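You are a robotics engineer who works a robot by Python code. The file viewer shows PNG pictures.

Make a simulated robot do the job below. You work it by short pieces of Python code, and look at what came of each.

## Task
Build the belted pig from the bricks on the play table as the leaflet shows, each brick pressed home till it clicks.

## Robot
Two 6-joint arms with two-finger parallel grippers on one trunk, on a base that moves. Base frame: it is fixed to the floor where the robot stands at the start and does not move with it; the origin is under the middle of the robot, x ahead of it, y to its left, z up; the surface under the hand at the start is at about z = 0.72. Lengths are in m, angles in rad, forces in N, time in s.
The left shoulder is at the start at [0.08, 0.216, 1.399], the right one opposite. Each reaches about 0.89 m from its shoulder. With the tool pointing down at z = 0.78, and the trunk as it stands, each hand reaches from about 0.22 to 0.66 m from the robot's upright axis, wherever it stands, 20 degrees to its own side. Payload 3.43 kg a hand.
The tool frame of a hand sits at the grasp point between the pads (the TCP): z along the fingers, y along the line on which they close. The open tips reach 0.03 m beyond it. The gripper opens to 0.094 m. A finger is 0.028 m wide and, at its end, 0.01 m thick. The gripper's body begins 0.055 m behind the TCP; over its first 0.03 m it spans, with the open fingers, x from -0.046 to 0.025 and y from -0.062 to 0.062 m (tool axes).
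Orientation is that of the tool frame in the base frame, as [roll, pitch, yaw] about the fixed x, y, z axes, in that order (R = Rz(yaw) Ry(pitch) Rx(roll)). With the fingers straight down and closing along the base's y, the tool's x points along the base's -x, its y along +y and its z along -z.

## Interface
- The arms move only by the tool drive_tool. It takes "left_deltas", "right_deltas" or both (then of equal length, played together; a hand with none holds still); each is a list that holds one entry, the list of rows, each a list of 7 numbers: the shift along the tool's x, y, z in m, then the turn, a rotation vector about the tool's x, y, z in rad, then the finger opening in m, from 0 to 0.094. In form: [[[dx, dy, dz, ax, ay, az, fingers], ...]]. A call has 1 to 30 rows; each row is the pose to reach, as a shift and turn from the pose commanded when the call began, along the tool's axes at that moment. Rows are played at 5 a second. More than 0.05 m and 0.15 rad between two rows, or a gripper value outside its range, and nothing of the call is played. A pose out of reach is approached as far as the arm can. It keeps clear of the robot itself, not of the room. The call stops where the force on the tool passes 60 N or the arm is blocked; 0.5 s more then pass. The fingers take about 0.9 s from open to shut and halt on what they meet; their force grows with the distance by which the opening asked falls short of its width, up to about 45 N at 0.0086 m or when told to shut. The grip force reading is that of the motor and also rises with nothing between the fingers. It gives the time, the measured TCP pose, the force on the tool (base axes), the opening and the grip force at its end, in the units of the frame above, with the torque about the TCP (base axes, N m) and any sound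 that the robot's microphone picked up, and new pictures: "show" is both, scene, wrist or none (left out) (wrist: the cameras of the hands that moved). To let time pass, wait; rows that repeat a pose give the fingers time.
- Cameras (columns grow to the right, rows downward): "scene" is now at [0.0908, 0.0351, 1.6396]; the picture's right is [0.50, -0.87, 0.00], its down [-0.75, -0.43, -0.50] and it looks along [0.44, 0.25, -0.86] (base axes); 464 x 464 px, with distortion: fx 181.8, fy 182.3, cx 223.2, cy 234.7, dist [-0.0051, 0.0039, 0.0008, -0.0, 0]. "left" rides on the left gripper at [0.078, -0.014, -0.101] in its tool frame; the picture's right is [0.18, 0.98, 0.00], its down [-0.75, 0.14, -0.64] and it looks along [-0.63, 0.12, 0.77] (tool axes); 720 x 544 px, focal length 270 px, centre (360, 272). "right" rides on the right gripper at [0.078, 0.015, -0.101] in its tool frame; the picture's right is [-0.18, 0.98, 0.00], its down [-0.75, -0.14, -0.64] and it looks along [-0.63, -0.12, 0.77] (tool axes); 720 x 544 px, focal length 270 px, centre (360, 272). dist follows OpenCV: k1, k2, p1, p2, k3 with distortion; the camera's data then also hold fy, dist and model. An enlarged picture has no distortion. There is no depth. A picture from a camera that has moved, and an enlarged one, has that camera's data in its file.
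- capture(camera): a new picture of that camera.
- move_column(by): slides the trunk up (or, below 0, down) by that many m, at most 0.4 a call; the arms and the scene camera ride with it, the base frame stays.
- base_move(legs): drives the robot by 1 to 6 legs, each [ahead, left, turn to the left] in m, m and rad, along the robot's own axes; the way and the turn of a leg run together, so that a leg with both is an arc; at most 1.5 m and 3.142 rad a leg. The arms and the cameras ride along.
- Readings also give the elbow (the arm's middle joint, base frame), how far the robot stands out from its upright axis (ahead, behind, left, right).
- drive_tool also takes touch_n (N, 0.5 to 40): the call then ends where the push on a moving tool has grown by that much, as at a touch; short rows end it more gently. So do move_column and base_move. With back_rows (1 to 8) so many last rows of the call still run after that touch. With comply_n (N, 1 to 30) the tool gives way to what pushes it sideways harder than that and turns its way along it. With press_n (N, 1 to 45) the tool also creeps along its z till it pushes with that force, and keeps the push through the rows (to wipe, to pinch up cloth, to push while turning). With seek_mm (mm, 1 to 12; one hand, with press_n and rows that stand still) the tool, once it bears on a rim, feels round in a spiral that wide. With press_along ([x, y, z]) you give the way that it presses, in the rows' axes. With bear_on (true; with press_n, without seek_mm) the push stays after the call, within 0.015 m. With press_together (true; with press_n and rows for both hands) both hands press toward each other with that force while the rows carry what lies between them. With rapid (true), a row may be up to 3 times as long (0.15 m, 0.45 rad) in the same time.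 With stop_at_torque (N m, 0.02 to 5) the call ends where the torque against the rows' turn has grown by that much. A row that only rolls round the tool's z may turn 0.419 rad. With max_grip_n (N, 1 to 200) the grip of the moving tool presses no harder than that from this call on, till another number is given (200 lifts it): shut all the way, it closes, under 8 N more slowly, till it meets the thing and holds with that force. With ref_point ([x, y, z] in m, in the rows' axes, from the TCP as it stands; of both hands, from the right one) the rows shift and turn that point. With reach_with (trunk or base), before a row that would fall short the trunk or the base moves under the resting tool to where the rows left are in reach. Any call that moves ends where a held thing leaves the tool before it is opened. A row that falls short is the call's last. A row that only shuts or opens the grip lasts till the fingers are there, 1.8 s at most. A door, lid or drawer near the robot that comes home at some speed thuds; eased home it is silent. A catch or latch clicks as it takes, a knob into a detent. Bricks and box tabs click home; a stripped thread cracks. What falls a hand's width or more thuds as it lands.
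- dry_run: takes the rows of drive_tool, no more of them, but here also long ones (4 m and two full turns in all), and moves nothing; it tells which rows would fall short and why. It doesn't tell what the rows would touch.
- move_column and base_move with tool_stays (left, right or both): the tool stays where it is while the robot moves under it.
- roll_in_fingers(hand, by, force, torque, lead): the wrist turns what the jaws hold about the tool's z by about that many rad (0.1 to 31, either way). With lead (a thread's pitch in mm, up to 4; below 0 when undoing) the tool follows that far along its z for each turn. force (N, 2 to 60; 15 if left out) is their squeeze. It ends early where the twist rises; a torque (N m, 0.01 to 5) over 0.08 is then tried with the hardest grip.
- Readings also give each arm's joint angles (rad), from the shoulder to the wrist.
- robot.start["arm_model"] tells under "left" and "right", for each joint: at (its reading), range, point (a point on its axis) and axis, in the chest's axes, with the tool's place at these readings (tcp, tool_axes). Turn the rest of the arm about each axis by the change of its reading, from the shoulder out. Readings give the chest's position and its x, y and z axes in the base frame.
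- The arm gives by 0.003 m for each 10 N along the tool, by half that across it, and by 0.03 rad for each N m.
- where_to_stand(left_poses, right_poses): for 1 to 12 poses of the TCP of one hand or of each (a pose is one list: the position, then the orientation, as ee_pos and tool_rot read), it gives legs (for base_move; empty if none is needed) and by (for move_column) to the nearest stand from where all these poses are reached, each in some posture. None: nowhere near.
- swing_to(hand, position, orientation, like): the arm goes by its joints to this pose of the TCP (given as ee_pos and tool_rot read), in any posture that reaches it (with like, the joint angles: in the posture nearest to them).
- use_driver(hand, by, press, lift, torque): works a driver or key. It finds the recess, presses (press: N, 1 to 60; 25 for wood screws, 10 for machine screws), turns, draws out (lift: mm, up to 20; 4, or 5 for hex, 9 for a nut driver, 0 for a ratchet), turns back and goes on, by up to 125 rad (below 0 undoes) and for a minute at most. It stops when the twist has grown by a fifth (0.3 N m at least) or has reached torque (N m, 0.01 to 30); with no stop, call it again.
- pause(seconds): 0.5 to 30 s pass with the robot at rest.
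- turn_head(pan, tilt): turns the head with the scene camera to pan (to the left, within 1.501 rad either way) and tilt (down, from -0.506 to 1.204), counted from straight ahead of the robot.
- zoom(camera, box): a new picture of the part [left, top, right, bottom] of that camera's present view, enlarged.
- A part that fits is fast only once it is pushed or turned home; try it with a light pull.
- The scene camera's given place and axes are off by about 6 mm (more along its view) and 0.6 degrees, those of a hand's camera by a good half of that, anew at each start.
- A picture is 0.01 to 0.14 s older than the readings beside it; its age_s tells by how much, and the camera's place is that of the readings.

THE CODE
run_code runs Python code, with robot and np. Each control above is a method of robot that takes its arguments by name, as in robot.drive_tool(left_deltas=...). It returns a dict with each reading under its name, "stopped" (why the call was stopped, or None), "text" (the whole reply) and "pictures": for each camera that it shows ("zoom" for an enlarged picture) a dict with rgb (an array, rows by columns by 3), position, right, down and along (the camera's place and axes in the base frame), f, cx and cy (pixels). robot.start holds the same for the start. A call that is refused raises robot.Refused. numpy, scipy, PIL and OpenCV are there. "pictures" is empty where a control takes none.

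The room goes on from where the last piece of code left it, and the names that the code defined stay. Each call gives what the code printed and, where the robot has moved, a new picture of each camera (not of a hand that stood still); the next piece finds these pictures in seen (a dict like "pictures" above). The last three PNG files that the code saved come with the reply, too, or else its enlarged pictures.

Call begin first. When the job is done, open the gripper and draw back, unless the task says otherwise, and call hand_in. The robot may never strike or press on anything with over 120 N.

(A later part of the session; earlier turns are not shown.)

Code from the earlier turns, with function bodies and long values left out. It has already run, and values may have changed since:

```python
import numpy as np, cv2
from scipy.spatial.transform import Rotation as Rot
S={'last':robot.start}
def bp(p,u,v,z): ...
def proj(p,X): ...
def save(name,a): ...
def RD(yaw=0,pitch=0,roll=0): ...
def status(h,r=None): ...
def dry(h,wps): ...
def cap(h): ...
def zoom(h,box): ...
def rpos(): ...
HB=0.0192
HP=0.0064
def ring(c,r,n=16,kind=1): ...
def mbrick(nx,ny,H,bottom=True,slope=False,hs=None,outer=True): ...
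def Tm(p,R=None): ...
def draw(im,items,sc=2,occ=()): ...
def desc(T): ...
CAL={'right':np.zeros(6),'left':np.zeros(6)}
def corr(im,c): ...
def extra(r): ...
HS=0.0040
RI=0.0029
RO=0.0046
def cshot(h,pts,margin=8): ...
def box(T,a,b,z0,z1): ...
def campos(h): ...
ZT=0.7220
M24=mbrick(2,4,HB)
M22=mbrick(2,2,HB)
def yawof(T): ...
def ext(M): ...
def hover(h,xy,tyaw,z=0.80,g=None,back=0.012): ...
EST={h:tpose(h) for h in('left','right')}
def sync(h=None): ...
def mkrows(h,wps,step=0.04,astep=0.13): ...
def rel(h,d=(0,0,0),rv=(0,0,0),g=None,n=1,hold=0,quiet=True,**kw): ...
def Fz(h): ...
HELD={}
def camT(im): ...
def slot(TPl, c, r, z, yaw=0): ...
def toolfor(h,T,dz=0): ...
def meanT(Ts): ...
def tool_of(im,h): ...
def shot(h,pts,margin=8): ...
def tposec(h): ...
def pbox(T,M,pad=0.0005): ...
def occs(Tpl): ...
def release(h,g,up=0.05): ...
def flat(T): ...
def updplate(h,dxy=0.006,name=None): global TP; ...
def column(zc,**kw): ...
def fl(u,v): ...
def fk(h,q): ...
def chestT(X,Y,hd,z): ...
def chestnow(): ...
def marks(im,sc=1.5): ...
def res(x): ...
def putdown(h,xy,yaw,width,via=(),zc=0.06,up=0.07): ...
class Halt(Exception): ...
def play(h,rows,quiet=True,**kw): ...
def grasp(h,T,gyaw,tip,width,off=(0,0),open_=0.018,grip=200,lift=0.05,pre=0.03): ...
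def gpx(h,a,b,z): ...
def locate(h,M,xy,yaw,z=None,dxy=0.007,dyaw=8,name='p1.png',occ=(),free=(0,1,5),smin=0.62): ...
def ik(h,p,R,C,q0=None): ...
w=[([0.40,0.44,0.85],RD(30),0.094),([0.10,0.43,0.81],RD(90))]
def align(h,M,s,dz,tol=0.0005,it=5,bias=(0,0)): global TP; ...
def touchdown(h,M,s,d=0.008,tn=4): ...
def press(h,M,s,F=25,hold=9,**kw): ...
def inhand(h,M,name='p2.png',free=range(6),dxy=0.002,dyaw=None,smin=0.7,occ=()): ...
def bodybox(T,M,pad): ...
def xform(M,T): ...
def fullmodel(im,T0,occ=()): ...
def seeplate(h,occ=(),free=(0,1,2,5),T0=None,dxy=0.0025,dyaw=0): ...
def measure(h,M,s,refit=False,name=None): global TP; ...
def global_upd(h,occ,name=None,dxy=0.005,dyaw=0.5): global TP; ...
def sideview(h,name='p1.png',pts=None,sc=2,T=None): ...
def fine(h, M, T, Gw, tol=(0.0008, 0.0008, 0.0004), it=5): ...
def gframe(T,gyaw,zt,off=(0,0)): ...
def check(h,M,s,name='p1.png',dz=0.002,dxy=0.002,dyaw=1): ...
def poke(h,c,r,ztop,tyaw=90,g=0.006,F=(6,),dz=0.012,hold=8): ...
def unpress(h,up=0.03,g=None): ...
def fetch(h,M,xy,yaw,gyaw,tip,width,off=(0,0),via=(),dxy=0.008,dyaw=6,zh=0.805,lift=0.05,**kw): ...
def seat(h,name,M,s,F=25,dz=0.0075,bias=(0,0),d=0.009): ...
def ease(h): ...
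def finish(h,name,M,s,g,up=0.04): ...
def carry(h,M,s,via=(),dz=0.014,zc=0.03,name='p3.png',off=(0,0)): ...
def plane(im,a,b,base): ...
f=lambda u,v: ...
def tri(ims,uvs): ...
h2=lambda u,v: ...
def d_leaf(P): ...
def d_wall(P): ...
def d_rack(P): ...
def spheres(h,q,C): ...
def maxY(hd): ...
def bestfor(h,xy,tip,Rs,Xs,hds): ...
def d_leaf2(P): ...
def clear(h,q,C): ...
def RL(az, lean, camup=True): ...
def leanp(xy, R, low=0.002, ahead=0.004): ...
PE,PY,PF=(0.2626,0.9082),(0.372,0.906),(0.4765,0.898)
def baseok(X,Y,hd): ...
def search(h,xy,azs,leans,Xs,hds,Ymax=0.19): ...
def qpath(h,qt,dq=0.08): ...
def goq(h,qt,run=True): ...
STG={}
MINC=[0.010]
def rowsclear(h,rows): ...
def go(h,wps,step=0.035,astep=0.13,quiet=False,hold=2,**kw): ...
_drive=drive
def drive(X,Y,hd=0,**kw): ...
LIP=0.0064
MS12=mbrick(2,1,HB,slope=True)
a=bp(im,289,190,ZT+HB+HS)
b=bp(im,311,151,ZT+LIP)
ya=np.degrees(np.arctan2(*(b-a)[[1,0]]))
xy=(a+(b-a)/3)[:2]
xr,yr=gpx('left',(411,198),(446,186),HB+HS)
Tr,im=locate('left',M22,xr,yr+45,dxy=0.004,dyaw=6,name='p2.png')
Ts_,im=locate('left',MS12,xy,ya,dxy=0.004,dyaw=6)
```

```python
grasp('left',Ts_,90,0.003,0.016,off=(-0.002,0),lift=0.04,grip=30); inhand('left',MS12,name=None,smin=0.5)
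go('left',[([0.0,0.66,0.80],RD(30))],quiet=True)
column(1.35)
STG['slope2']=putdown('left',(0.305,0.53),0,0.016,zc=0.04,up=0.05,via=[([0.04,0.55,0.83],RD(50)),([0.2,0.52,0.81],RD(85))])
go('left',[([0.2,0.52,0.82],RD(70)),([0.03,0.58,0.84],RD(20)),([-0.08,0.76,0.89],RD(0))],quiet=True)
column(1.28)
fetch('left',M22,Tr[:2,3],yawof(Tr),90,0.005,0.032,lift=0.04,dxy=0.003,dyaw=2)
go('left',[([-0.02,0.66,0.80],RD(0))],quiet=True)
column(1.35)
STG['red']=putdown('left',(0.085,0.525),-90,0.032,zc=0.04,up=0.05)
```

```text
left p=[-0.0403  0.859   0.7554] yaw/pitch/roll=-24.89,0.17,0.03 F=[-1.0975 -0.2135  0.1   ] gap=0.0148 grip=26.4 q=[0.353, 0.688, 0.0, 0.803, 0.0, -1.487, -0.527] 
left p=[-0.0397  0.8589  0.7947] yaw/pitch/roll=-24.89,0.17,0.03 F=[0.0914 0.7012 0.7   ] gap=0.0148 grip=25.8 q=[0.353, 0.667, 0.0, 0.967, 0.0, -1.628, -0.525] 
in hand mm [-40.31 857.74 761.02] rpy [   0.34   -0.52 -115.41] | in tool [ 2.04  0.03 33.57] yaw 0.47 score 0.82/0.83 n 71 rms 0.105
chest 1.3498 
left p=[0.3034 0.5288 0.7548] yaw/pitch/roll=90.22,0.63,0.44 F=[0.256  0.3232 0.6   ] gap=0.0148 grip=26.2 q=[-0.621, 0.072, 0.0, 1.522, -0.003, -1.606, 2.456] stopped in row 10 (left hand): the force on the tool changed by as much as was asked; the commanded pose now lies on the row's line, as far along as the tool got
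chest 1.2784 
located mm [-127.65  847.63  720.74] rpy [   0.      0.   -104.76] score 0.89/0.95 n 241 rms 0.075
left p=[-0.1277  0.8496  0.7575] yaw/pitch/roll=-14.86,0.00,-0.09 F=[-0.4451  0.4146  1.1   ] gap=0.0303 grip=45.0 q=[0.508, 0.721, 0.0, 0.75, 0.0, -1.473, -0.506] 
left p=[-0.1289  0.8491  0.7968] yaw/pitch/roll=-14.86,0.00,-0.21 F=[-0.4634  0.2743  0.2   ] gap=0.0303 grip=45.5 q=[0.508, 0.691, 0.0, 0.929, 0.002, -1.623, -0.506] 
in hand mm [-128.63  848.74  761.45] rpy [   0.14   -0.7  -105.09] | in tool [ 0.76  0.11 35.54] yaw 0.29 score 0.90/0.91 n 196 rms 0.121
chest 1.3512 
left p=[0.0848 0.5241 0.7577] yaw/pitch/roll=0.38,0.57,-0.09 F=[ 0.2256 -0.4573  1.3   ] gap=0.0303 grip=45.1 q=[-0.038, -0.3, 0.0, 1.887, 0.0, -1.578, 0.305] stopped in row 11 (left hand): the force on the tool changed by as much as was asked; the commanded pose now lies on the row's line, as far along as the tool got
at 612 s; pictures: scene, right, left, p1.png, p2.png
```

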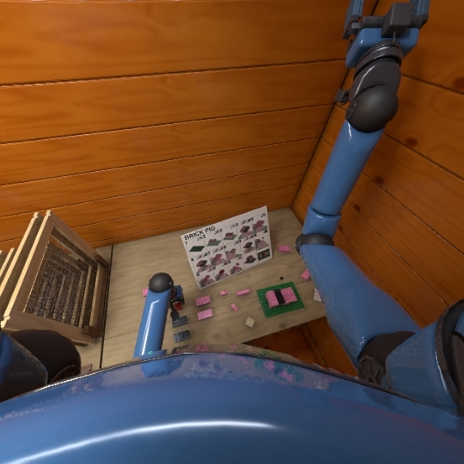

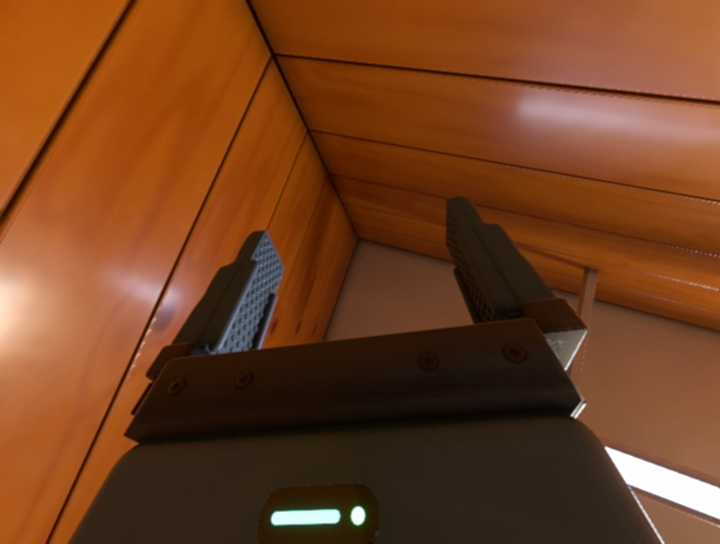

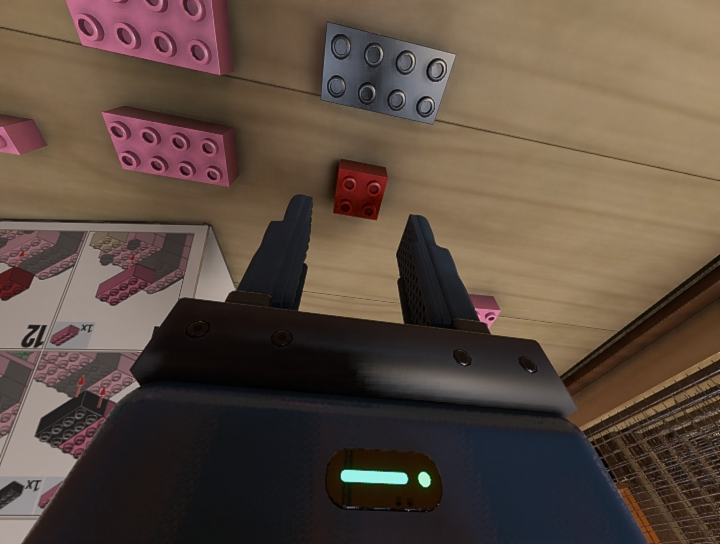

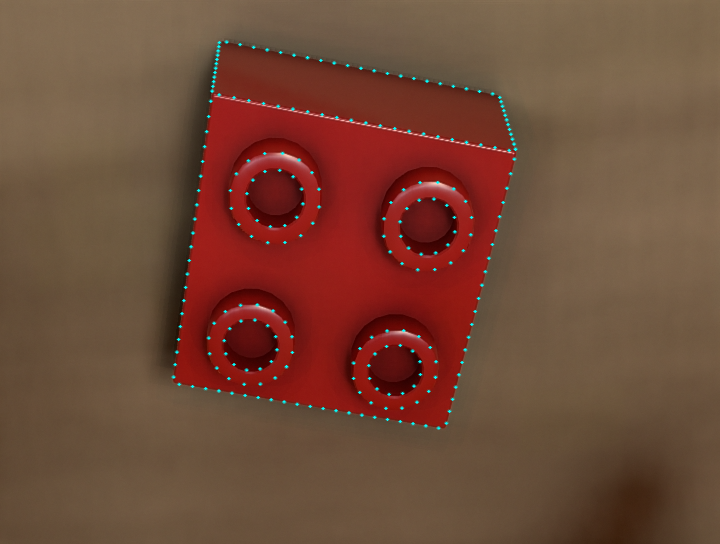

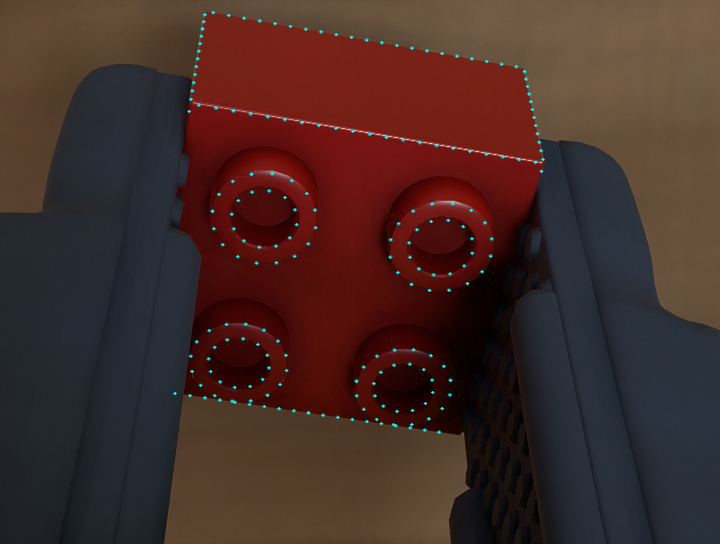

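```python
X,Y,hd=rpos()
for az in (40,45,50,55,62):
    for ln in (20,30,40,50,55,60):
        R=RL(az,ln);p=leanp(PE,R,low=0.003,ahead=0.0);best=None
        for zc in (1.22,1.26,1.30,1.33):
            C=chestT(X,Y,hd,zc);q,e=ik('left',p,R,C,q0=[0,0.7,0,0.6,1.0,-0.8,1.7])
            if e<0.001 and q[3]>0.45:
                c=clear('left',q,C)
                if best is None or c[:2].min()>best[0]: best=(c[:2].min(),zc,c.round(3),q.round(2))
        if best and best[0]>0.005: print(az,ln,*best[1:])
```

```text
40 40 1.22 [0.018 0.039 0.244 0.048] [ 0.01  0.58  0.    1.02  0.44 -1.05  2.42]
40 50 1.22 [0.036 0.048 0.241 0.034] [ 0.04  0.5   0.    1.08  0.62 -0.92  2.28]
40 55 1.3 [0.035 0.053 0.241 0.026] [ 0.05  0.58  0.    0.62  1.03 -0.63  1.79]
40 60 1.22 [0.034 0.057 0.238 0.018] [ 0.07  0.45  0.    1.06  0.87 -0.79  2.06]
45 40 1.22 [0.01  0.043 0.246 0.048] [-0.01  0.56  0.    1.07  0.37 -1.03  2.54]
45 50 1.22 [0.027 0.055 0.243 0.034] [ 0.01  0.47  0.    1.12  0.54 -0.87  2.41]
45 55 1.3 [0.026 0.06  0.244 0.026] [ 0.03  0.53  0.    0.71  0.93 -0.56  1.95]
45 60 1.3 [0.024 0.064 0.242 0.018] [ 0.04  0.52  0.    0.67  1.17 -0.53  1.72]
50 50 1.22 [0.017 0.062 0.245 0.034] [-0.01  0.45  0.    1.16  0.44 -0.83  2.55]
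50 55 1.3 [0.018 0.067 0.246 0.026] [-0.    0.49  0.    0.78  0.81 -0.5   2.14]
50 60 1.3 [0.015 0.072 0.245 0.018] [ 0.01  0.48  0.    0.74  1.07 -0.44  1.88]
55 50 1.22 [0.006 0.068 0.247 0.034] [-0.04  0.43  0.    1.19  0.33 -0.8   2.7 ]
55 55 1.22 [0.013 0.074 0.247 0.026] [-0.03  0.39  0.    1.2   0.41 -0.7   2.64]
55 60 1.3 [0.009 0.079 0.248 0.018] [-0.02  0.45  0.    0.79  0.92 -0.35  2.08]
at 612 s; pictures: none, as the robot has not moved
```

```python
go('left',[([0.0,0.62,0.86],RD(30),0.094),([-0.03,0.72,0.92],RD(137))],quiet=True)
column(1.25)
RE=RL(47,52); pE=leanp(PE,RE,low=0.003,ahead=0.0); print(pE)
w=[([0.05,0.82,0.82],RE),(pE+[-0.07,-0.015,0.04],RE)]
print(dry('left',w+[(pE+[0,0,0.035],RE),(pE,RE)]), rowsclear('left',mkrows('left',w+[(pE+[0,0,0.035],RE),(pE,RE)])[0]))
go('left',w,step=0.025)
```

```text
left hand out of reach, approached as far as the arm can: row 16 (row 16: joint 5 at its end (1 is at the shoulder); short by 0.006 m and 0.07 rad)
Traceback (most recent call last):
  File "code94", line 2, in <module>
    go('left',[([0.0,0.62,0.86],RD(30),0.094),([-0.03,0.72,0.92],RD(137))],quiet=True)
    ~~^^^^^^^^^^^^^^^^^^^^^^^^^^^^^^^^^^^^^^^^^^^^^^^^^^^^^^^^^^^^^^^^^^^^^^^^^^^^^^^^
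  File "code89", line 14, in go
    return play(h,rows,quiet,**kw)
  File "code48", line 6, in play
    if 'out of reach' in r['text']: raise Halt('out of reach')
                                    ^^^^^^^^^^^^^^^^^^^^^^^^^^
Halt: out of reach
at 616 s; pictures: scene, left
```

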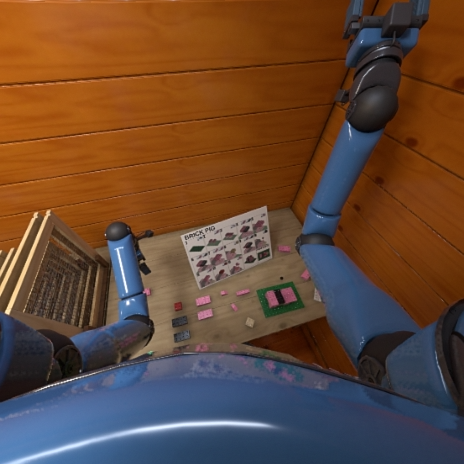

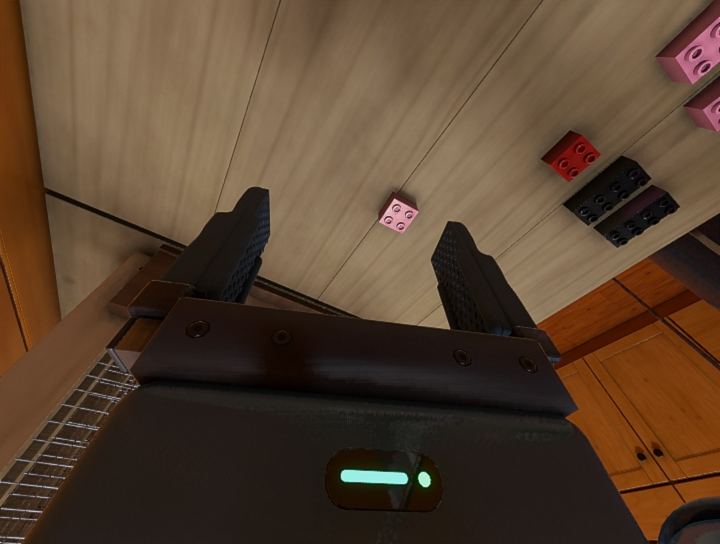

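```python
go('left',[([0.0,0.78,0.92],RL(47,25))],quiet=True)
column(1.25)
RE=RL(47,52); pE=leanp(PE,RE,low=0.003,ahead=0.0); print(pE)
w=[([0.06,0.83,0.81],RE),(pE+[-0.07,-0.015,0.04],RE)]
print(dry('left',w+[(pE+[0,0,0.035],RE),(pE,RE)]), rowsclear('left',mkrows('left',w+[(pE+[0,0,0.035],RE),(pE,RE)])[0]))
go('left',w,step=0.025)
```

```text
chest 1.2503 
[0.2515 0.8963 0.7529]
every row is in reach (array([0.0194, 0.0596, 0.1581, 0.0306]), array([0.1498, 0.1346, 0.1558, 0.1282]))
left p=[0.1807 0.8798 0.7908] yaw/pitch/roll=137.37,-51.91,-0.15 F=[-0.6645 -1.2683  0.3   ] gap=0.0939 grip=0.0 q=[0.134, 0.347, 0.0, 1.325, 0.59, -0.956, 2.36]
at 622 s; pictures: scene, right, left
```

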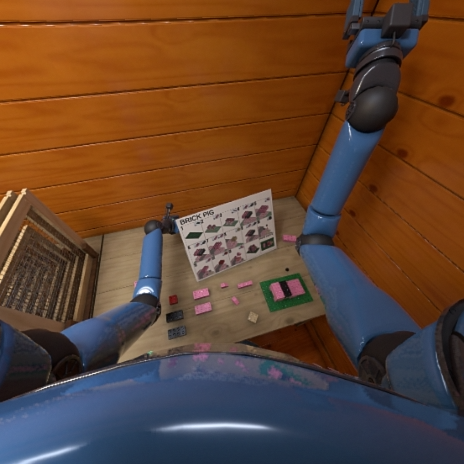

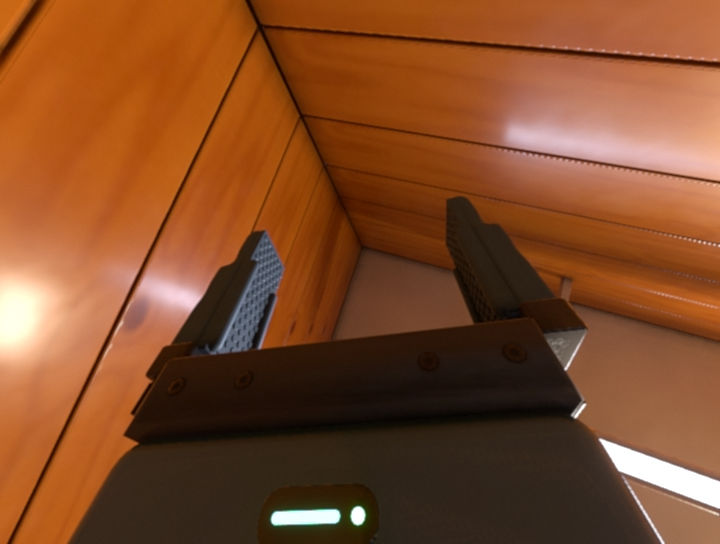

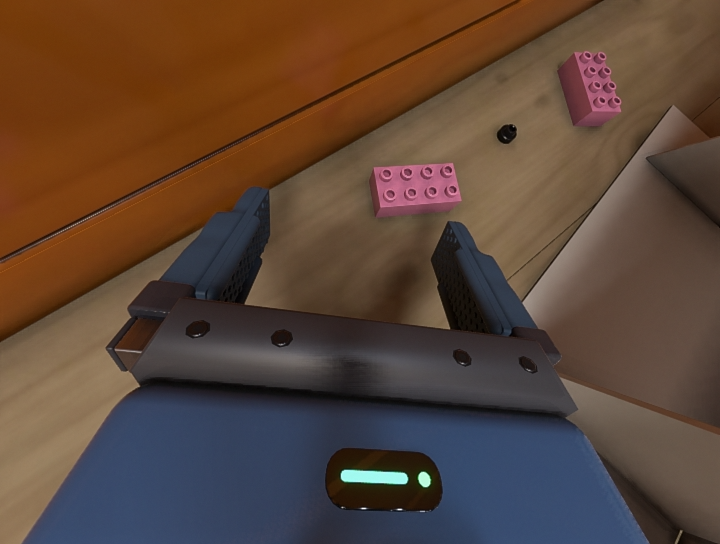

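```python
TE,im=locate('left',M24,PE,-118.3,dxy=0.005,dyaw=4)
TF,im=locate('left',M24,PF,-31,dxy=0.006,dyaw=4,name='p2.png',smin=0.5)
im=corr(cap('left'),CAL['left']); print('eye',bp(im,507,133,ZT+0.005))
PE=tuple(TE[:2,3]); pE=leanp(PE,RE,low=0.003,ahead=0.0)
go('left',[(pE+[0,0,0.032],RE)],step=0.012,touch_n=5)
```

```text
located mm [265.38 907.38 719.87] rpy [   0.      0.   -117.72] score 0.78/0.90 n 442 rms 0.088
located mm [479.96 897.26 719.47] rpy [  0.     0.   -29.63] score 0.79/0.88 n 418 rms 0.138
eye [0.3745 0.9058 0.727 ]
left p=[0.2557 0.8933 0.7835] yaw/pitch/roll=136.97,-51.80,-0.15 F=[ 0.8658 -0.4694 -1.    ] gap=0.0939 grip=0.1 q=[-0.007, 0.438, 0.0, 1.155, 0.524, -0.82, 2.452]
at 626 s; pictures: scene, left, p1.png, p2.png
```

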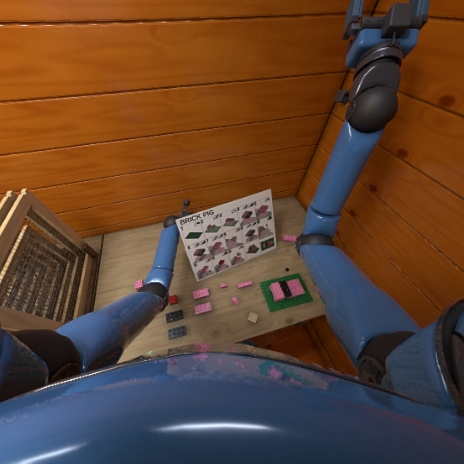

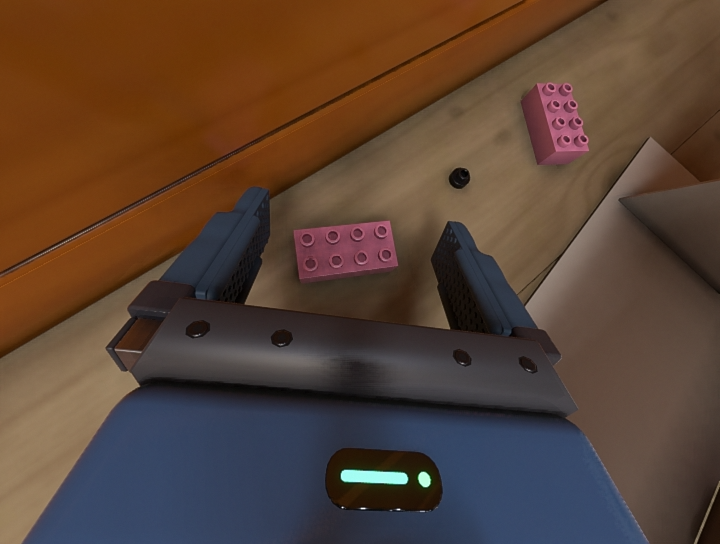

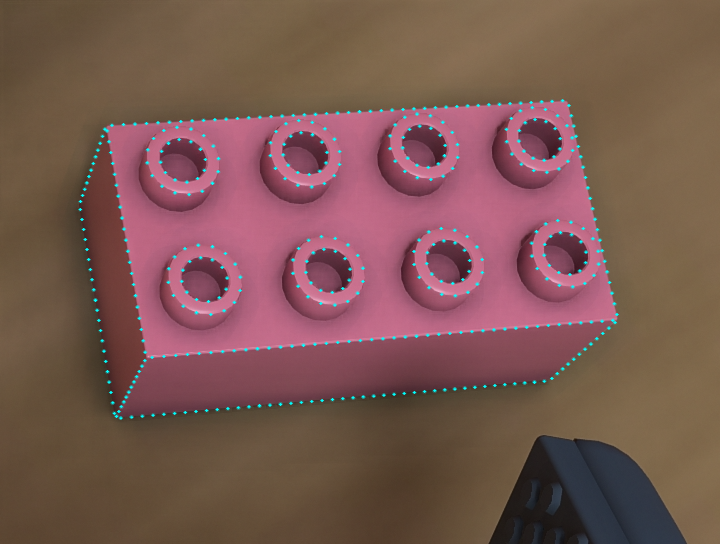

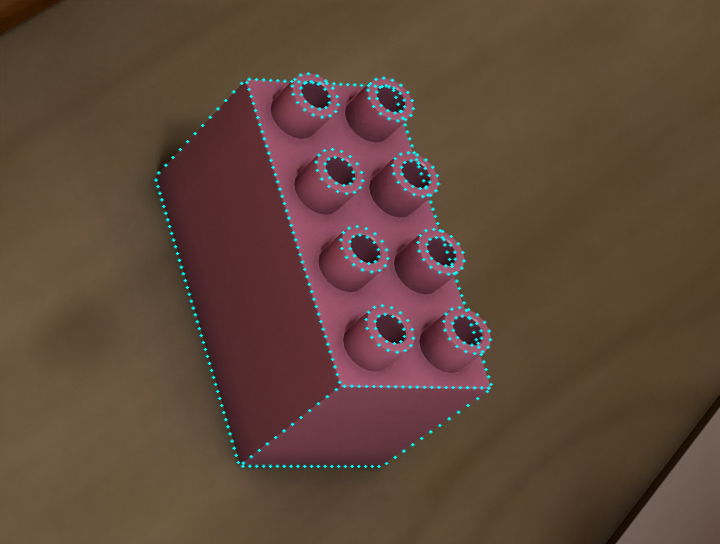

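```python
pE=leanp(PE,RE,low=0.003,ahead=0.003)
r=go('left',[(pE,RE)],step=0.004,touch_n=4)
r=rel('left',g=0.0,hold=4,max_grip_n=35,quiet=False)
HELD['left']=np.linalg.inv(Tm(*tposec('left')))@TE
r=rel('left',(0,0,0.02),n=5,hold=2,quiet=False)
```

```text
left p=[0.2573 0.8988 0.7529] yaw/pitch/roll=136.97,-51.80,-0.15 F=[ 0.3414 -0.1158 -0.3   ] gap=0.0939 grip=0.0 q=[-0.007, 0.471, 0.0, 1.011, 0.585, -0.726, 2.367] 
left p=[0.2576 0.8992 0.7527] yaw/pitch/roll=136.97,-51.74,-0.03 F=[-0.1647  0.378   0.7   ] gap=0.068 grip=31.1 q=[-0.007, 0.475, 0.0, 1.007, 0.585, -0.726, 2.368] 
left p=[0.2556 0.8988 0.7732] yaw/pitch/roll=137.03,-51.74,0.09 F=[-0.4573 -0.2256 -0.1   ] gap=0.068 grip=31.1 q=[-0.003, 0.457, 0.0, 1.1, 0.545, -0.792, 2.423]
at 631 s; pictures: scene, left
```

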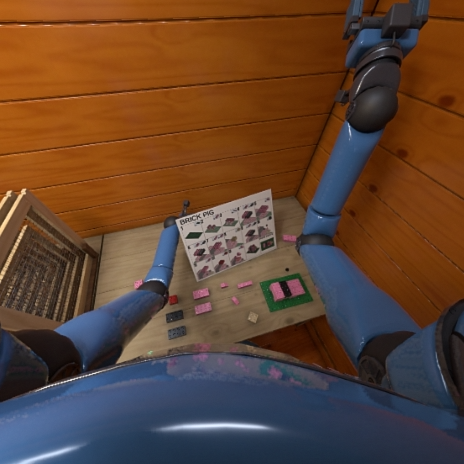

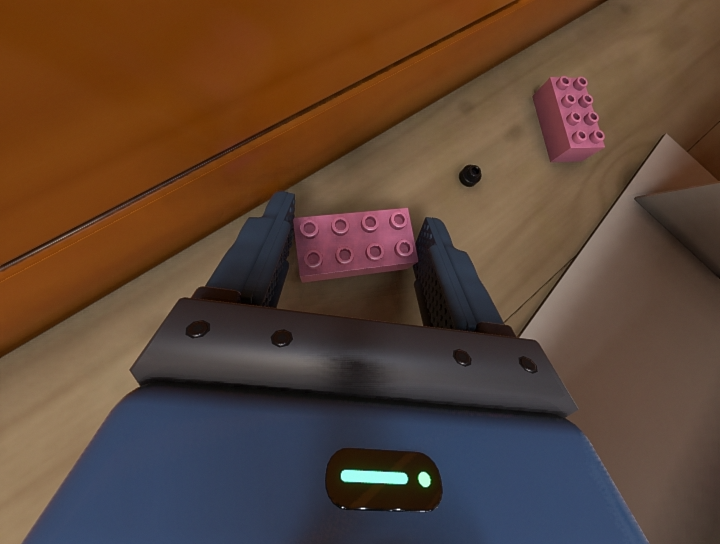

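```python
R_=EST['left'][1]; p0=EST['left'][0].copy()
go('left',[(p0+[-0.10,-0.03,0.005],None),([0.06,0.80,0.775],None)],step=0.02)
r=go('left',[([0.06,0.80,0.748],None)],step=0.002,touch_n=3,hold=0)
TE2=Tm(*tposec('left'))@HELD['left']; print(desc(TE2))
rel('left',g=0.094,hold=2); rel('left',(0,0,0.05),n=4,hold=2,quiet=False)
```

```text
left p=[0.0602 0.8004 0.7754] yaw/pitch/roll=136.91,-51.74,-0.03 F=[0.2378 0.1829 0.2   ] gap=0.068 grip=31.1 q=[0.415, 0.117, 0.0, 1.593, 0.738, -1.168, 2.131] 
left p=[0.0595 0.7995 0.7529] yaw/pitch/roll=136.91,-51.85,-0.03 F=[-0.5792 -0.0671  0.9   ] gap=0.068 grip=30.8 q=[0.417, 0.122, 0.0, 1.513, 0.763, -1.112, 2.072] stopped in row 14 (left hand): the force on the tool changed by as much as was asked; the commanded pose now lies on the row's line, as far along as the tool got
mm [ 66.28 808.9  721.37] rpy [  -0.      0.11 -117.79]
left p=[0.0593 0.7993 0.8026] yaw/pitch/roll=136.91,-51.74,-0.03 F=[ 0.0244 -0.3597  0.7   ] gap=0.0937 grip=0.0 q=[0.419, 0.122, 0.0, 1.674, 0.717, -1.232, 2.187]
at 640 s; pictures: scene, left
```

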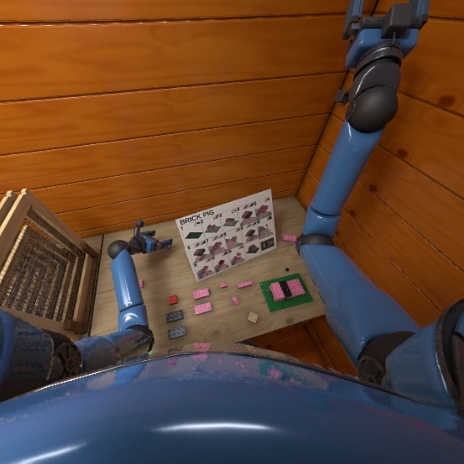

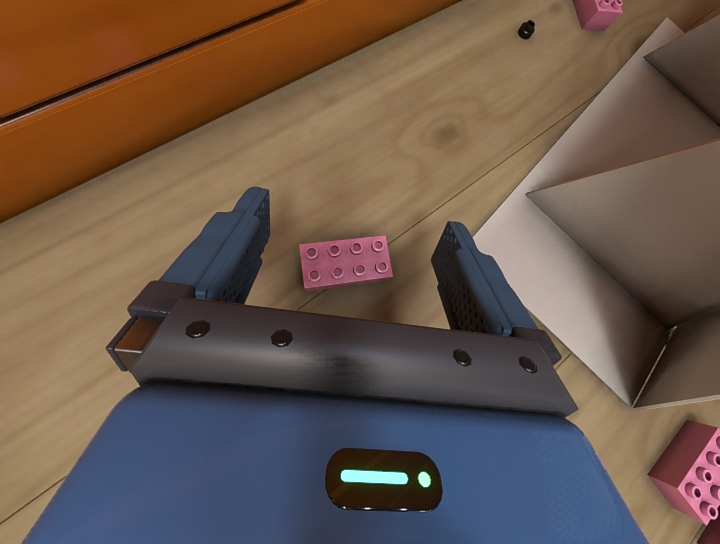

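```python
fetch('left',M24,TE2[:2,3],yawof(TE2)+180,90,0.005,0.064,lift=0.04,dxy=0.005,dyaw=4,via=[([0.05,0.80,0.82],RD(145))])
go('left',[([0.02,0.72,0.80],RD(30))],quiet=True)
column(1.33)
STG['E']=putdown('left',(0.085,0.585),-90,0.064,zc=0.04,up=0.05)
go('left',[([0.0,0.66,0.85],RD(40)),([-0.03,0.78,0.90],RL(20,25))],quiet=True)
PY=(0.3745,0.9058)
for b in [tuple(rpos()),(0.15,0.16,-20),(0.13,0.15,-30),(0.11,0.145,-35)]:
    out=[]
    for az in (10,13,16,19,22):
        for ln in (58,62,66):
            R=RL(az,ln);p=leanp(PY,R,low=0.001,ahead=0.002)
            for zc in (1.14,1.17,1.2):
                C=chestT(*b,zc);q,e=ik('left',p,R,C,q0=[0,0.7,0,0.6,1.0,-0.8,1.7])
                if e<0.001 and q[3]>0.5: c=clear('left',q,C);out.append((round(min(c[0],c[1],c[3]+0.012),4),az,ln,zc,c.round(3),q.round(2)))
    out.sort(key=lambda a:-a[0]);print(b,round(baseok(*b),3))
    for l in out[:3]: print('   ',*l)
```

```text
located mm [ 69.02 811.07 721.46] rpy [ 0.    0.   62.08] score 0.90/0.93 n 406 rms 0.115
left p=[0.0679 0.8116 0.7569] yaw/pitch/roll=152.15,-0.06,0.21 F=[-0.3353 -0.3842 -0.2   ] gap=0.0621 grip=45.6 q=[0.154, 0.499, 0.0, 1.222, 0.003, -1.721, 2.765] 
left p=[0.0698 0.8127 0.7949] yaw/pitch/roll=152.15,-0.06,0.21 F=[-1.3597 -0.0367 -0.9   ] gap=0.0621 grip=44.3 q=[0.152, 0.515, 0.0, 1.319, 0.003, -1.833, 2.766] 
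in hand mm [ 70.13 812.18 761.52] rpy [-0.05  0.03 61.68] | in tool [-0.49  0.02 34.24] yaw 0.45 score 0.88/0.90 n 371 rms 0.113
chest 1.3309 
left p=[0.0876 0.5846 0.7568] yaw/pitch/roll=0.72,-0.06,0.21 F=[-0.439  -0.0854  0.8   ] gap=0.0621 grip=44.8 q=[0.012, -0.138, 0.0, 1.81, -0.003, -1.672, 0.26] stopped in row 8 (left hand): the force on the tool changed by as much as was asked; the commanded pose now lies on the row's line, as far along as the tool got
(np.float64(0.2013537640837994), np.float64(0.15302719264655434), np.float64(-15.068790011940651)) 0.025
    0.0177 19 66 1.14 [0.018 0.032 0.247 0.006] [-0.03  0.7   0.    0.81  1.11 -0.98  1.79]
    0.0177 22 66 1.14 [0.018 0.036 0.248 0.006] [-0.04  0.66  0.    0.88  1.07 -0.94  1.86]
    0.0175 16 66 1.14 [0.017 0.027 0.247 0.006] [-0.02  0.74  0.    0.72  1.14 -1.02  1.71]
(0.15, 0.16, -20) -0.011
    0.0244 16 62 1.14 [0.028 0.026 0.207 0.012] [-0.02  0.71  0.    0.84  1.   -1.    1.88]
    0.0244 16 62 1.17 [0.025 0.026 0.207 0.012] [-0.02  0.74  0.    0.68  1.07 -0.93  1.76]
    0.0244 19 62 1.14 [0.028 0.03  0.208 0.012] [-0.03  0.67  0.    0.9   0.96 -0.96  1.96]
(0.13, 0.15, -30) 0.006
    0.0244 16 62 1.14 [0.029 0.026 0.209 0.012] [ 0.16  0.62  0.    0.99  0.96 -1.04  1.95]
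    0.0244 16 62 1.17 [0.026 0.026 0.209 0.012] [ 0.16  0.64  0.    0.87  1.02 -0.98  1.84]
    0.0244 19 62 1.14 [0.028 0.03  0.209 0.012] [ 0.15  0.59  0.    1.04  0.93 -1.    2.02]
(0.11, 0.145, -35) 0.006
    0.0247 16 58 1.14 [0.025 0.025 0.204 0.019] [ 0.22  0.62  0.    1.04  0.86 -1.07  2.04]
    0.0244 16 62 1.14 [0.032 0.026 0.204 0.012] [ 0.24  0.6   0.    1.02  0.95 -1.04  1.97]
    0.0244 16 62 1.17 [0.029 0.026 0.204 0.012] [ 0.24  0.62  0.    0.91  1.01 -0.98  1.87]
at 666 s; pictures: scene, right, left, p1.png, p2.png
```

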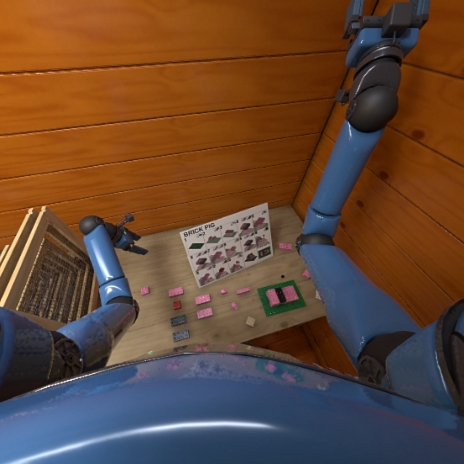

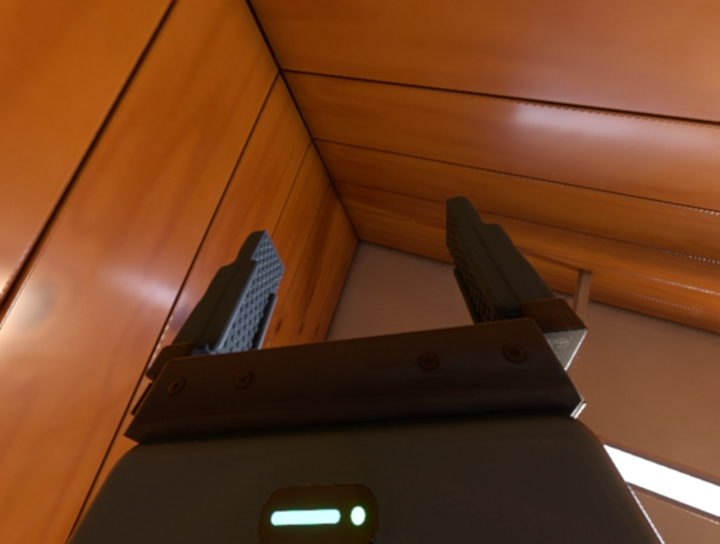

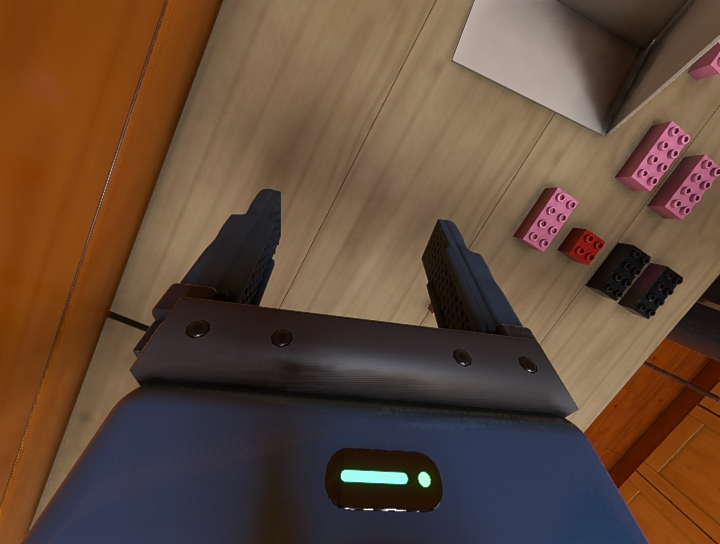

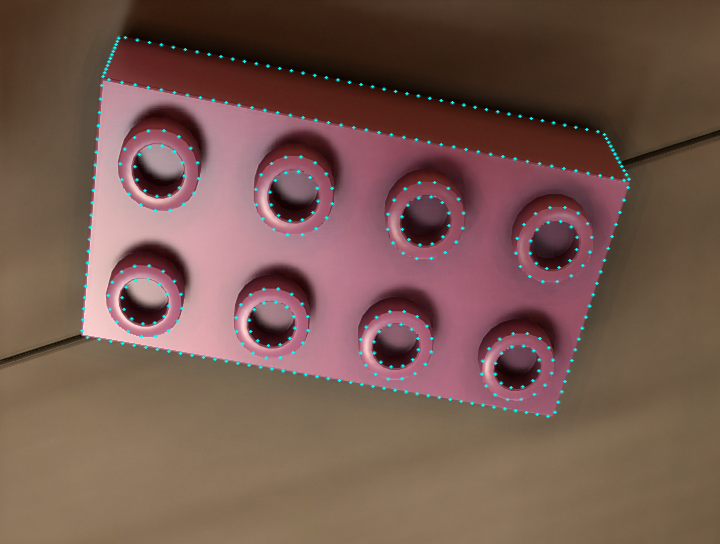

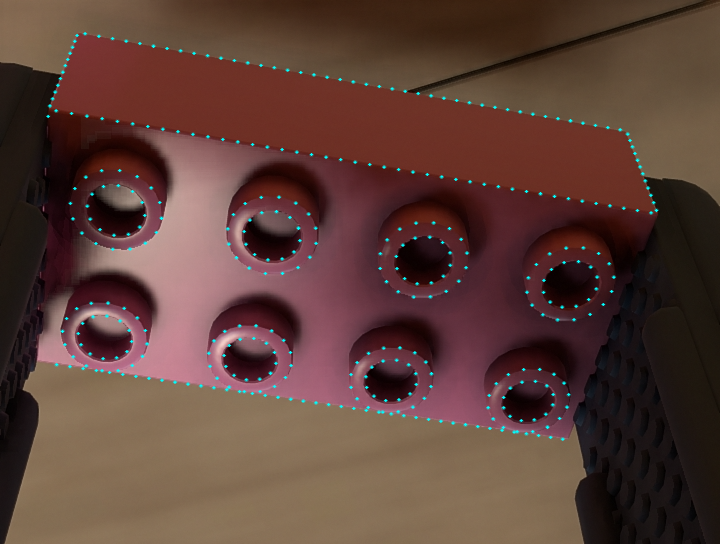

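```python
go('left',[([-0.09,0.70,0.92],RL(40,25))],quiet=True)
drive(0.2014,0.153,-30); drive(0.135,0.147,-30); print(status('left'))
go('left',[([0.02,0.80,0.90],RL(20,55))])
column(1.17,tool_stays='left'); print(status('left'))
for h in('left','right'): print(clear(h,np.array(S['last'][h+'_joint angles']),chestnow()))
```

```text
left clearance on the way [0.0879 0.1634 0.0619 0.1987]
right clearance on the way [0.2988 0.0842 0.7056 0.3553]
base [  0.1994   0.1523 -29.5073] 
left clearance on the way [0.0949 0.1655 0.1286 0.1985]
right clearance on the way [0.3891 0.0891 0.6771 0.3551]
base [  0.1295   0.1501 -29.3927] 
left p=[-0.0093  0.7507  0.9208] yaw/pitch/roll=115.43,-25.10,0.26 F=[-0.3597 -0.0244  0.4   ] gap=0.0823 grip=0.1 q=[0.707, 0.176, 0.0, 1.916, 0.459, -1.941, 2.023]
left p=[0.0178 0.8003 0.898 ] yaw/pitch/roll=110.27,-55.29,-0.09 F=[ 0.3842 -0.3353 -0.6   ] gap=0.0823 grip=0.0 q=[0.81, 0.223, 0.0, 1.562, 0.965, -1.646, 1.78] 
chest 1.1691 
left p=[0.0177 0.8004 0.8976] yaw/pitch/roll=110.27,-55.12,0.21 F=[ 0.0793  0.061  -0.6   ] gap=0.0823 grip=0.1 q=[0.808, 0.367, 0.0, 1.887, 1.047, -1.901, 2.183]
[0.168  0.1216 0.078  0.0622]
[0.3072 0.1547 0.6449 0.1934]
at 677 s; pictures: scene, right, left
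```

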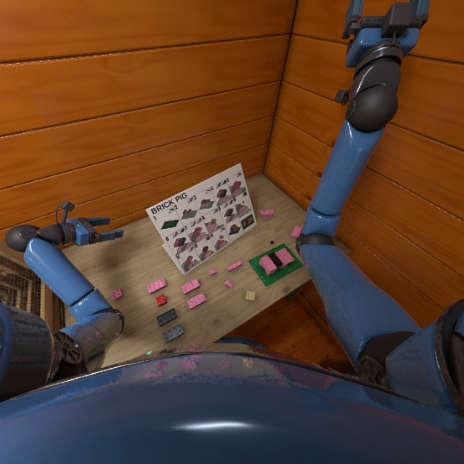

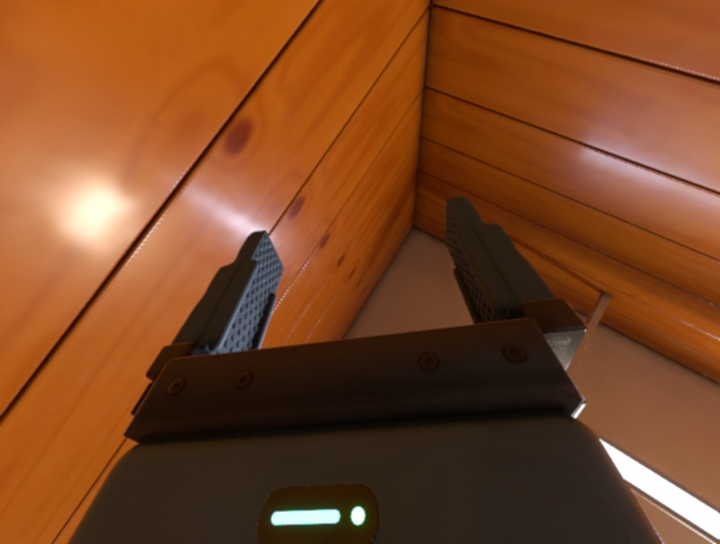

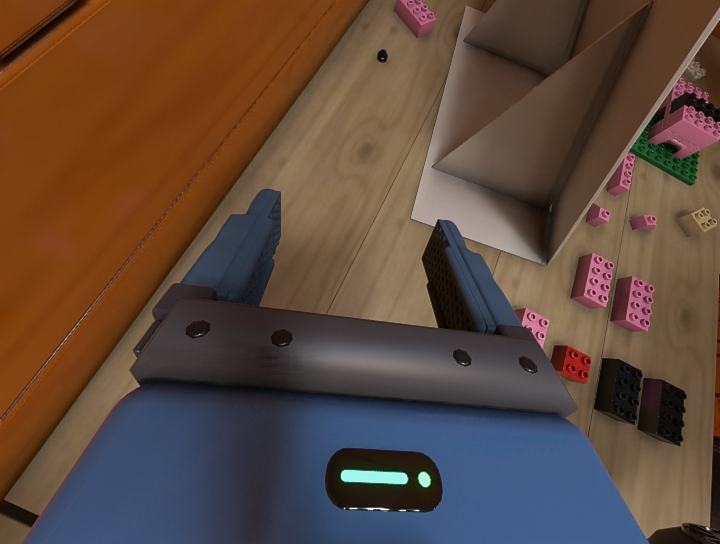

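```python
def mround():
    E=[ring([0,0,HP],0.0078,32,0),ring([0,0,HP+HS],RI,16,1),ring([0,0,HP+HS],RO,20,2)]
    b=ring([0,0,0],0.0078,32,3);rad=np.c_[b[:,4],-b[:,3],0*b[:,0]];b[:,6:9]=rad;b[:,9:12]=rad;E.append(b)
    return np.vstack(E)
MR=mround()
RY=RL(17,60); pY=leanp(PY,RY,low=0.001,ahead=0.002); print(pY)
w=[([0.12,0.87,0.80],RY,0.04),(pY+[-0.05,-0.003,0.025],RY)]
full=w+[(pY+[0,0,0.02],RY),(pY,RY)]
print(dry('left',full), rowsclear('left',mkrows('left',full)[0]))
go('left',w[:1],step=0.025); go('left',w[1:],step=0.01,touch_n=5)
Ty,im=locate('left',MR,PY,0,dxy=0.005,dyaw=0,free=(0,1),smin=0.5)
```

```text
[0.3573 0.9005 0.7484]
every row is in reach (array([0.0225, 0.0267, 0.0991, 0.0157]), array([0.168 , 0.1216, 0.078 , 0.0622]))
left p=[0.1219 0.8698 0.8034] yaw/pitch/roll=106.89,-59.87,-0.21 F=[1.2133 0.555  0.1   ] gap=0.0396 grip=0.1 q=[0.583, 0.405, 0.0, 1.457, 1.002, -1.527, 1.936] 
left p=[0.3072 0.8971 0.772 ] yaw/pitch/roll=106.89,-59.87,-0.21 F=[-0.3049  0.3963  0.1   ] gap=0.0396 grip=0.0 q=[0.23, 0.55, 0.0, 1.127, 0.918, -1.138, 1.984] 
located mm [376.45 906.45 719.76] rpy [0. 0. 0.] score 0.88/0.90 n 80 rms 0.134
at 688 s; pictures: scene, left, p1.png
```

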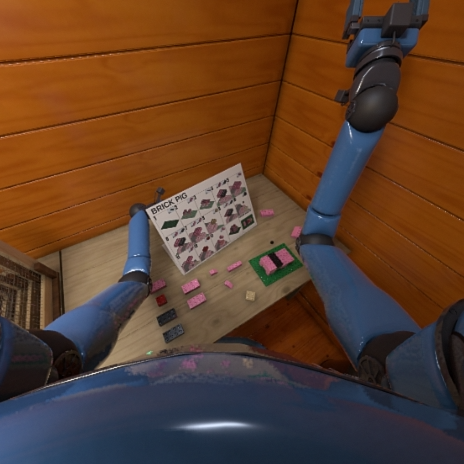

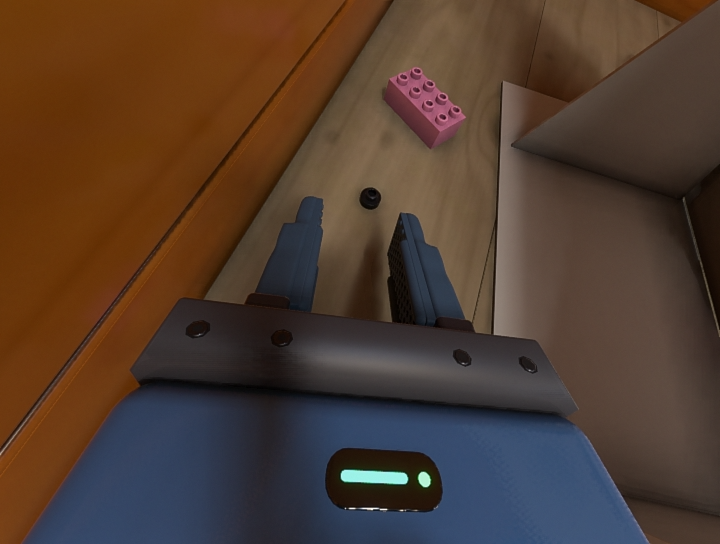

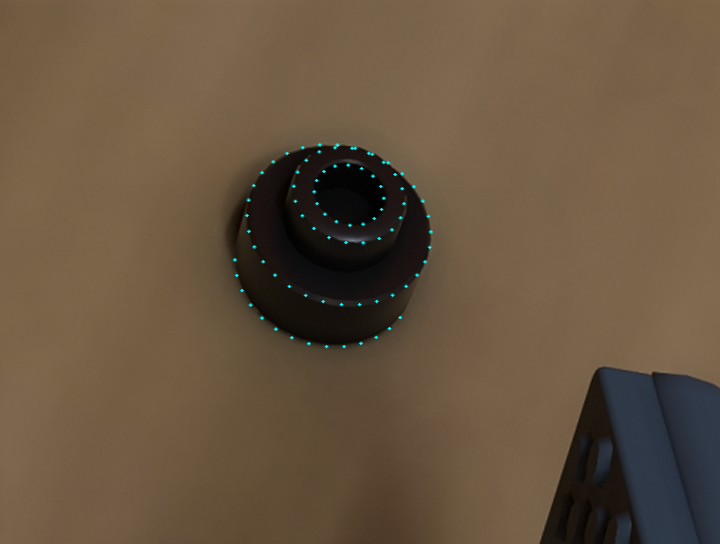

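```python
PY=(0.3755,0.9062); pY=leanp(PY,RY,low=0.001,ahead=0.002)
go('left',[(pY+[0,0,0.016],RY)],step=0.008,touch_n=4)
r=go('left',[(pY+[0,0,-0.006],RY)],step=0.0015,touch_n=2.5,hold=0)
print(tposec('left')[0],pY)
rel('left',(0,0,0.0008),hold=2,quiet=False)
im=cshot('left',box(Tm([*PY,ZT]),.025,.03,0,.02))
Tt=Tm(*im['tool']); a=draw(im,[(MR,Tm([*PY,ZT]))],sc=1.3)
for s_ in(-1,1):
    for x_,z_ in((-0.014,0.03),(0.014,0.03),(-0.014,0.0),(0.014,0.0)):
        u,v=proj(im,(Tt@[x_,s_*0.02,z_,1])[:3])*1.3; cv2.circle(a,(int(u),int(v)),4,(255,255,0),-1)
save('p1.png',a)
```

```text
left p=[0.3587 0.901  0.7642] yaw/pitch/roll=106.83,-59.87,-0.21 F=[ 0.7439 -0.3109  0.7   ] gap=0.0396 grip=0.0 q=[0.147, 0.621, 0.0, 0.977, 0.92, -1.023, 1.97] 
left p=[0.358  0.9    0.7473] yaw/pitch/roll=107.01,-59.99,-0.09 F=[ 0.4086 -0.695   0.3   ] gap=0.0393 grip=0.0 q=[0.147, 0.632, 0.0, 0.897, 0.96, -0.983, 1.904] stopped in row 14 (left hand): the force on the tool changed by as much as was asked; the commanded pose now lies on the row's line, as far along as the tool got
[0.3572 0.9006 0.747 ] [0.3583 0.9009 0.7484]
left p=[0.358  0.9011 0.7494] yaw/pitch/roll=106.89,-59.99,-0.09 F=[0.2743 0.4634 0.9   ] gap=0.0397 grip=0.0 q=[0.148, 0.63, 0.0, 0.909, 0.955, -0.988, 1.913]
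at 694 s; pictures: scene, left, p1.png
```

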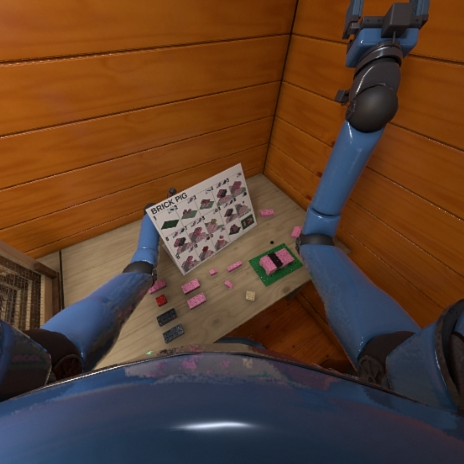

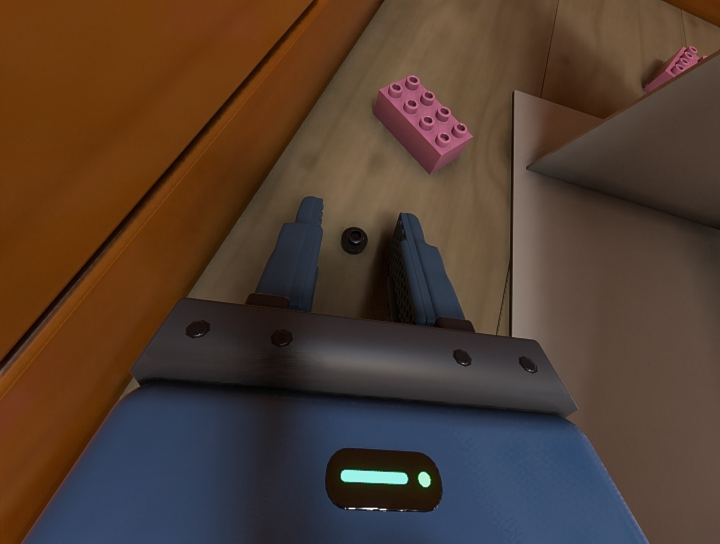

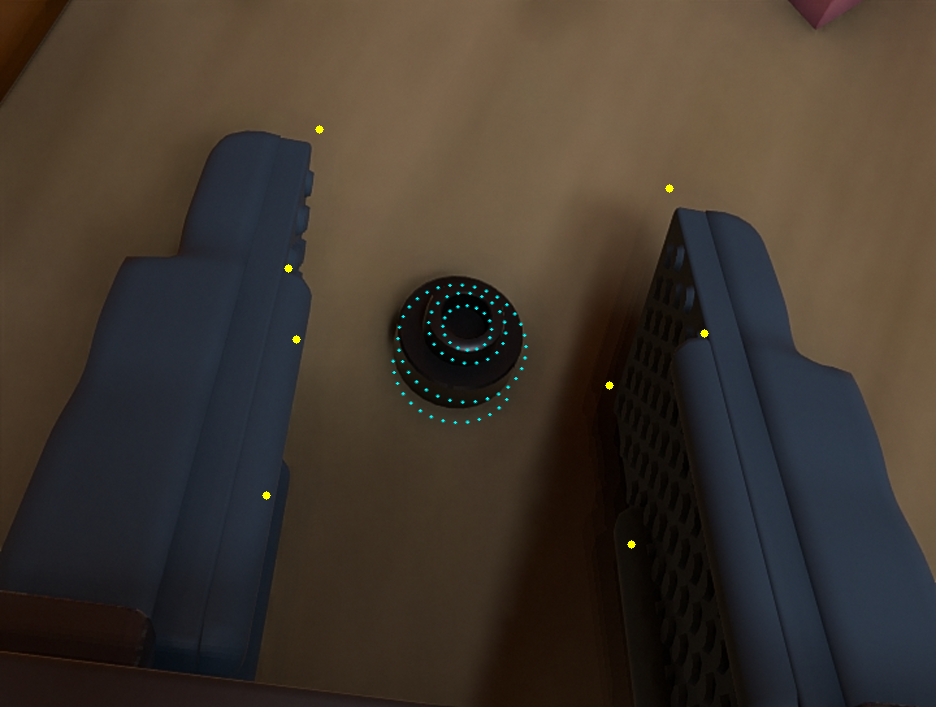

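```python
fdir=np.array([np.cos(np.radians(17)),np.sin(np.radians(17)),0])
rel('left',fdir*0.0035+[0,0,-0.0003],n=2,hold=2,quiet=False)
r=rel('left',g=0.0,hold=5,max_grip_n=15,quiet=False)
save('p1.png',zoom('left',[280,170,440,290])['rgb'])
if abs(r['left_finger_gap']-0.015)<0.002:
    rel('left',(0,0,0.012),n=4,hold=2,quiet=False)
    save('p2.png',zoom('left',[280,170,440,290])['rgb'])
```

```text
left p=[0.3601 0.9016 0.7479] yaw/pitch/roll=106.89,-59.99,-0.09 F=[0.4938 0.5061 0.8   ] gap=0.0397 grip=0.1 q=[0.143, 0.642, 0.0, 0.885, 0.958, -0.977, 1.904] 
left p=[0.3603 0.9017 0.7482] yaw/pitch/roll=107.06,-59.87,0.09 F=[0.1158 0.3414 0.    ] gap=0.0149 grip=12.9 q=[0.143, 0.644, 0.0, 0.885, 0.956, -0.979, 1.908] 
left p=[0.3618 0.9025 0.7607] yaw/pitch/roll=107.06,-59.87,0.09 F=[ 0.4267  1.0853 -0.5   ] gap=0.0149 grip=12.9 q=[0.141, 0.637, 0.0, 0.934, 0.934, -1.004, 1.95]
at 700 s; pictures: scene, left, p1.png, p2.png
```

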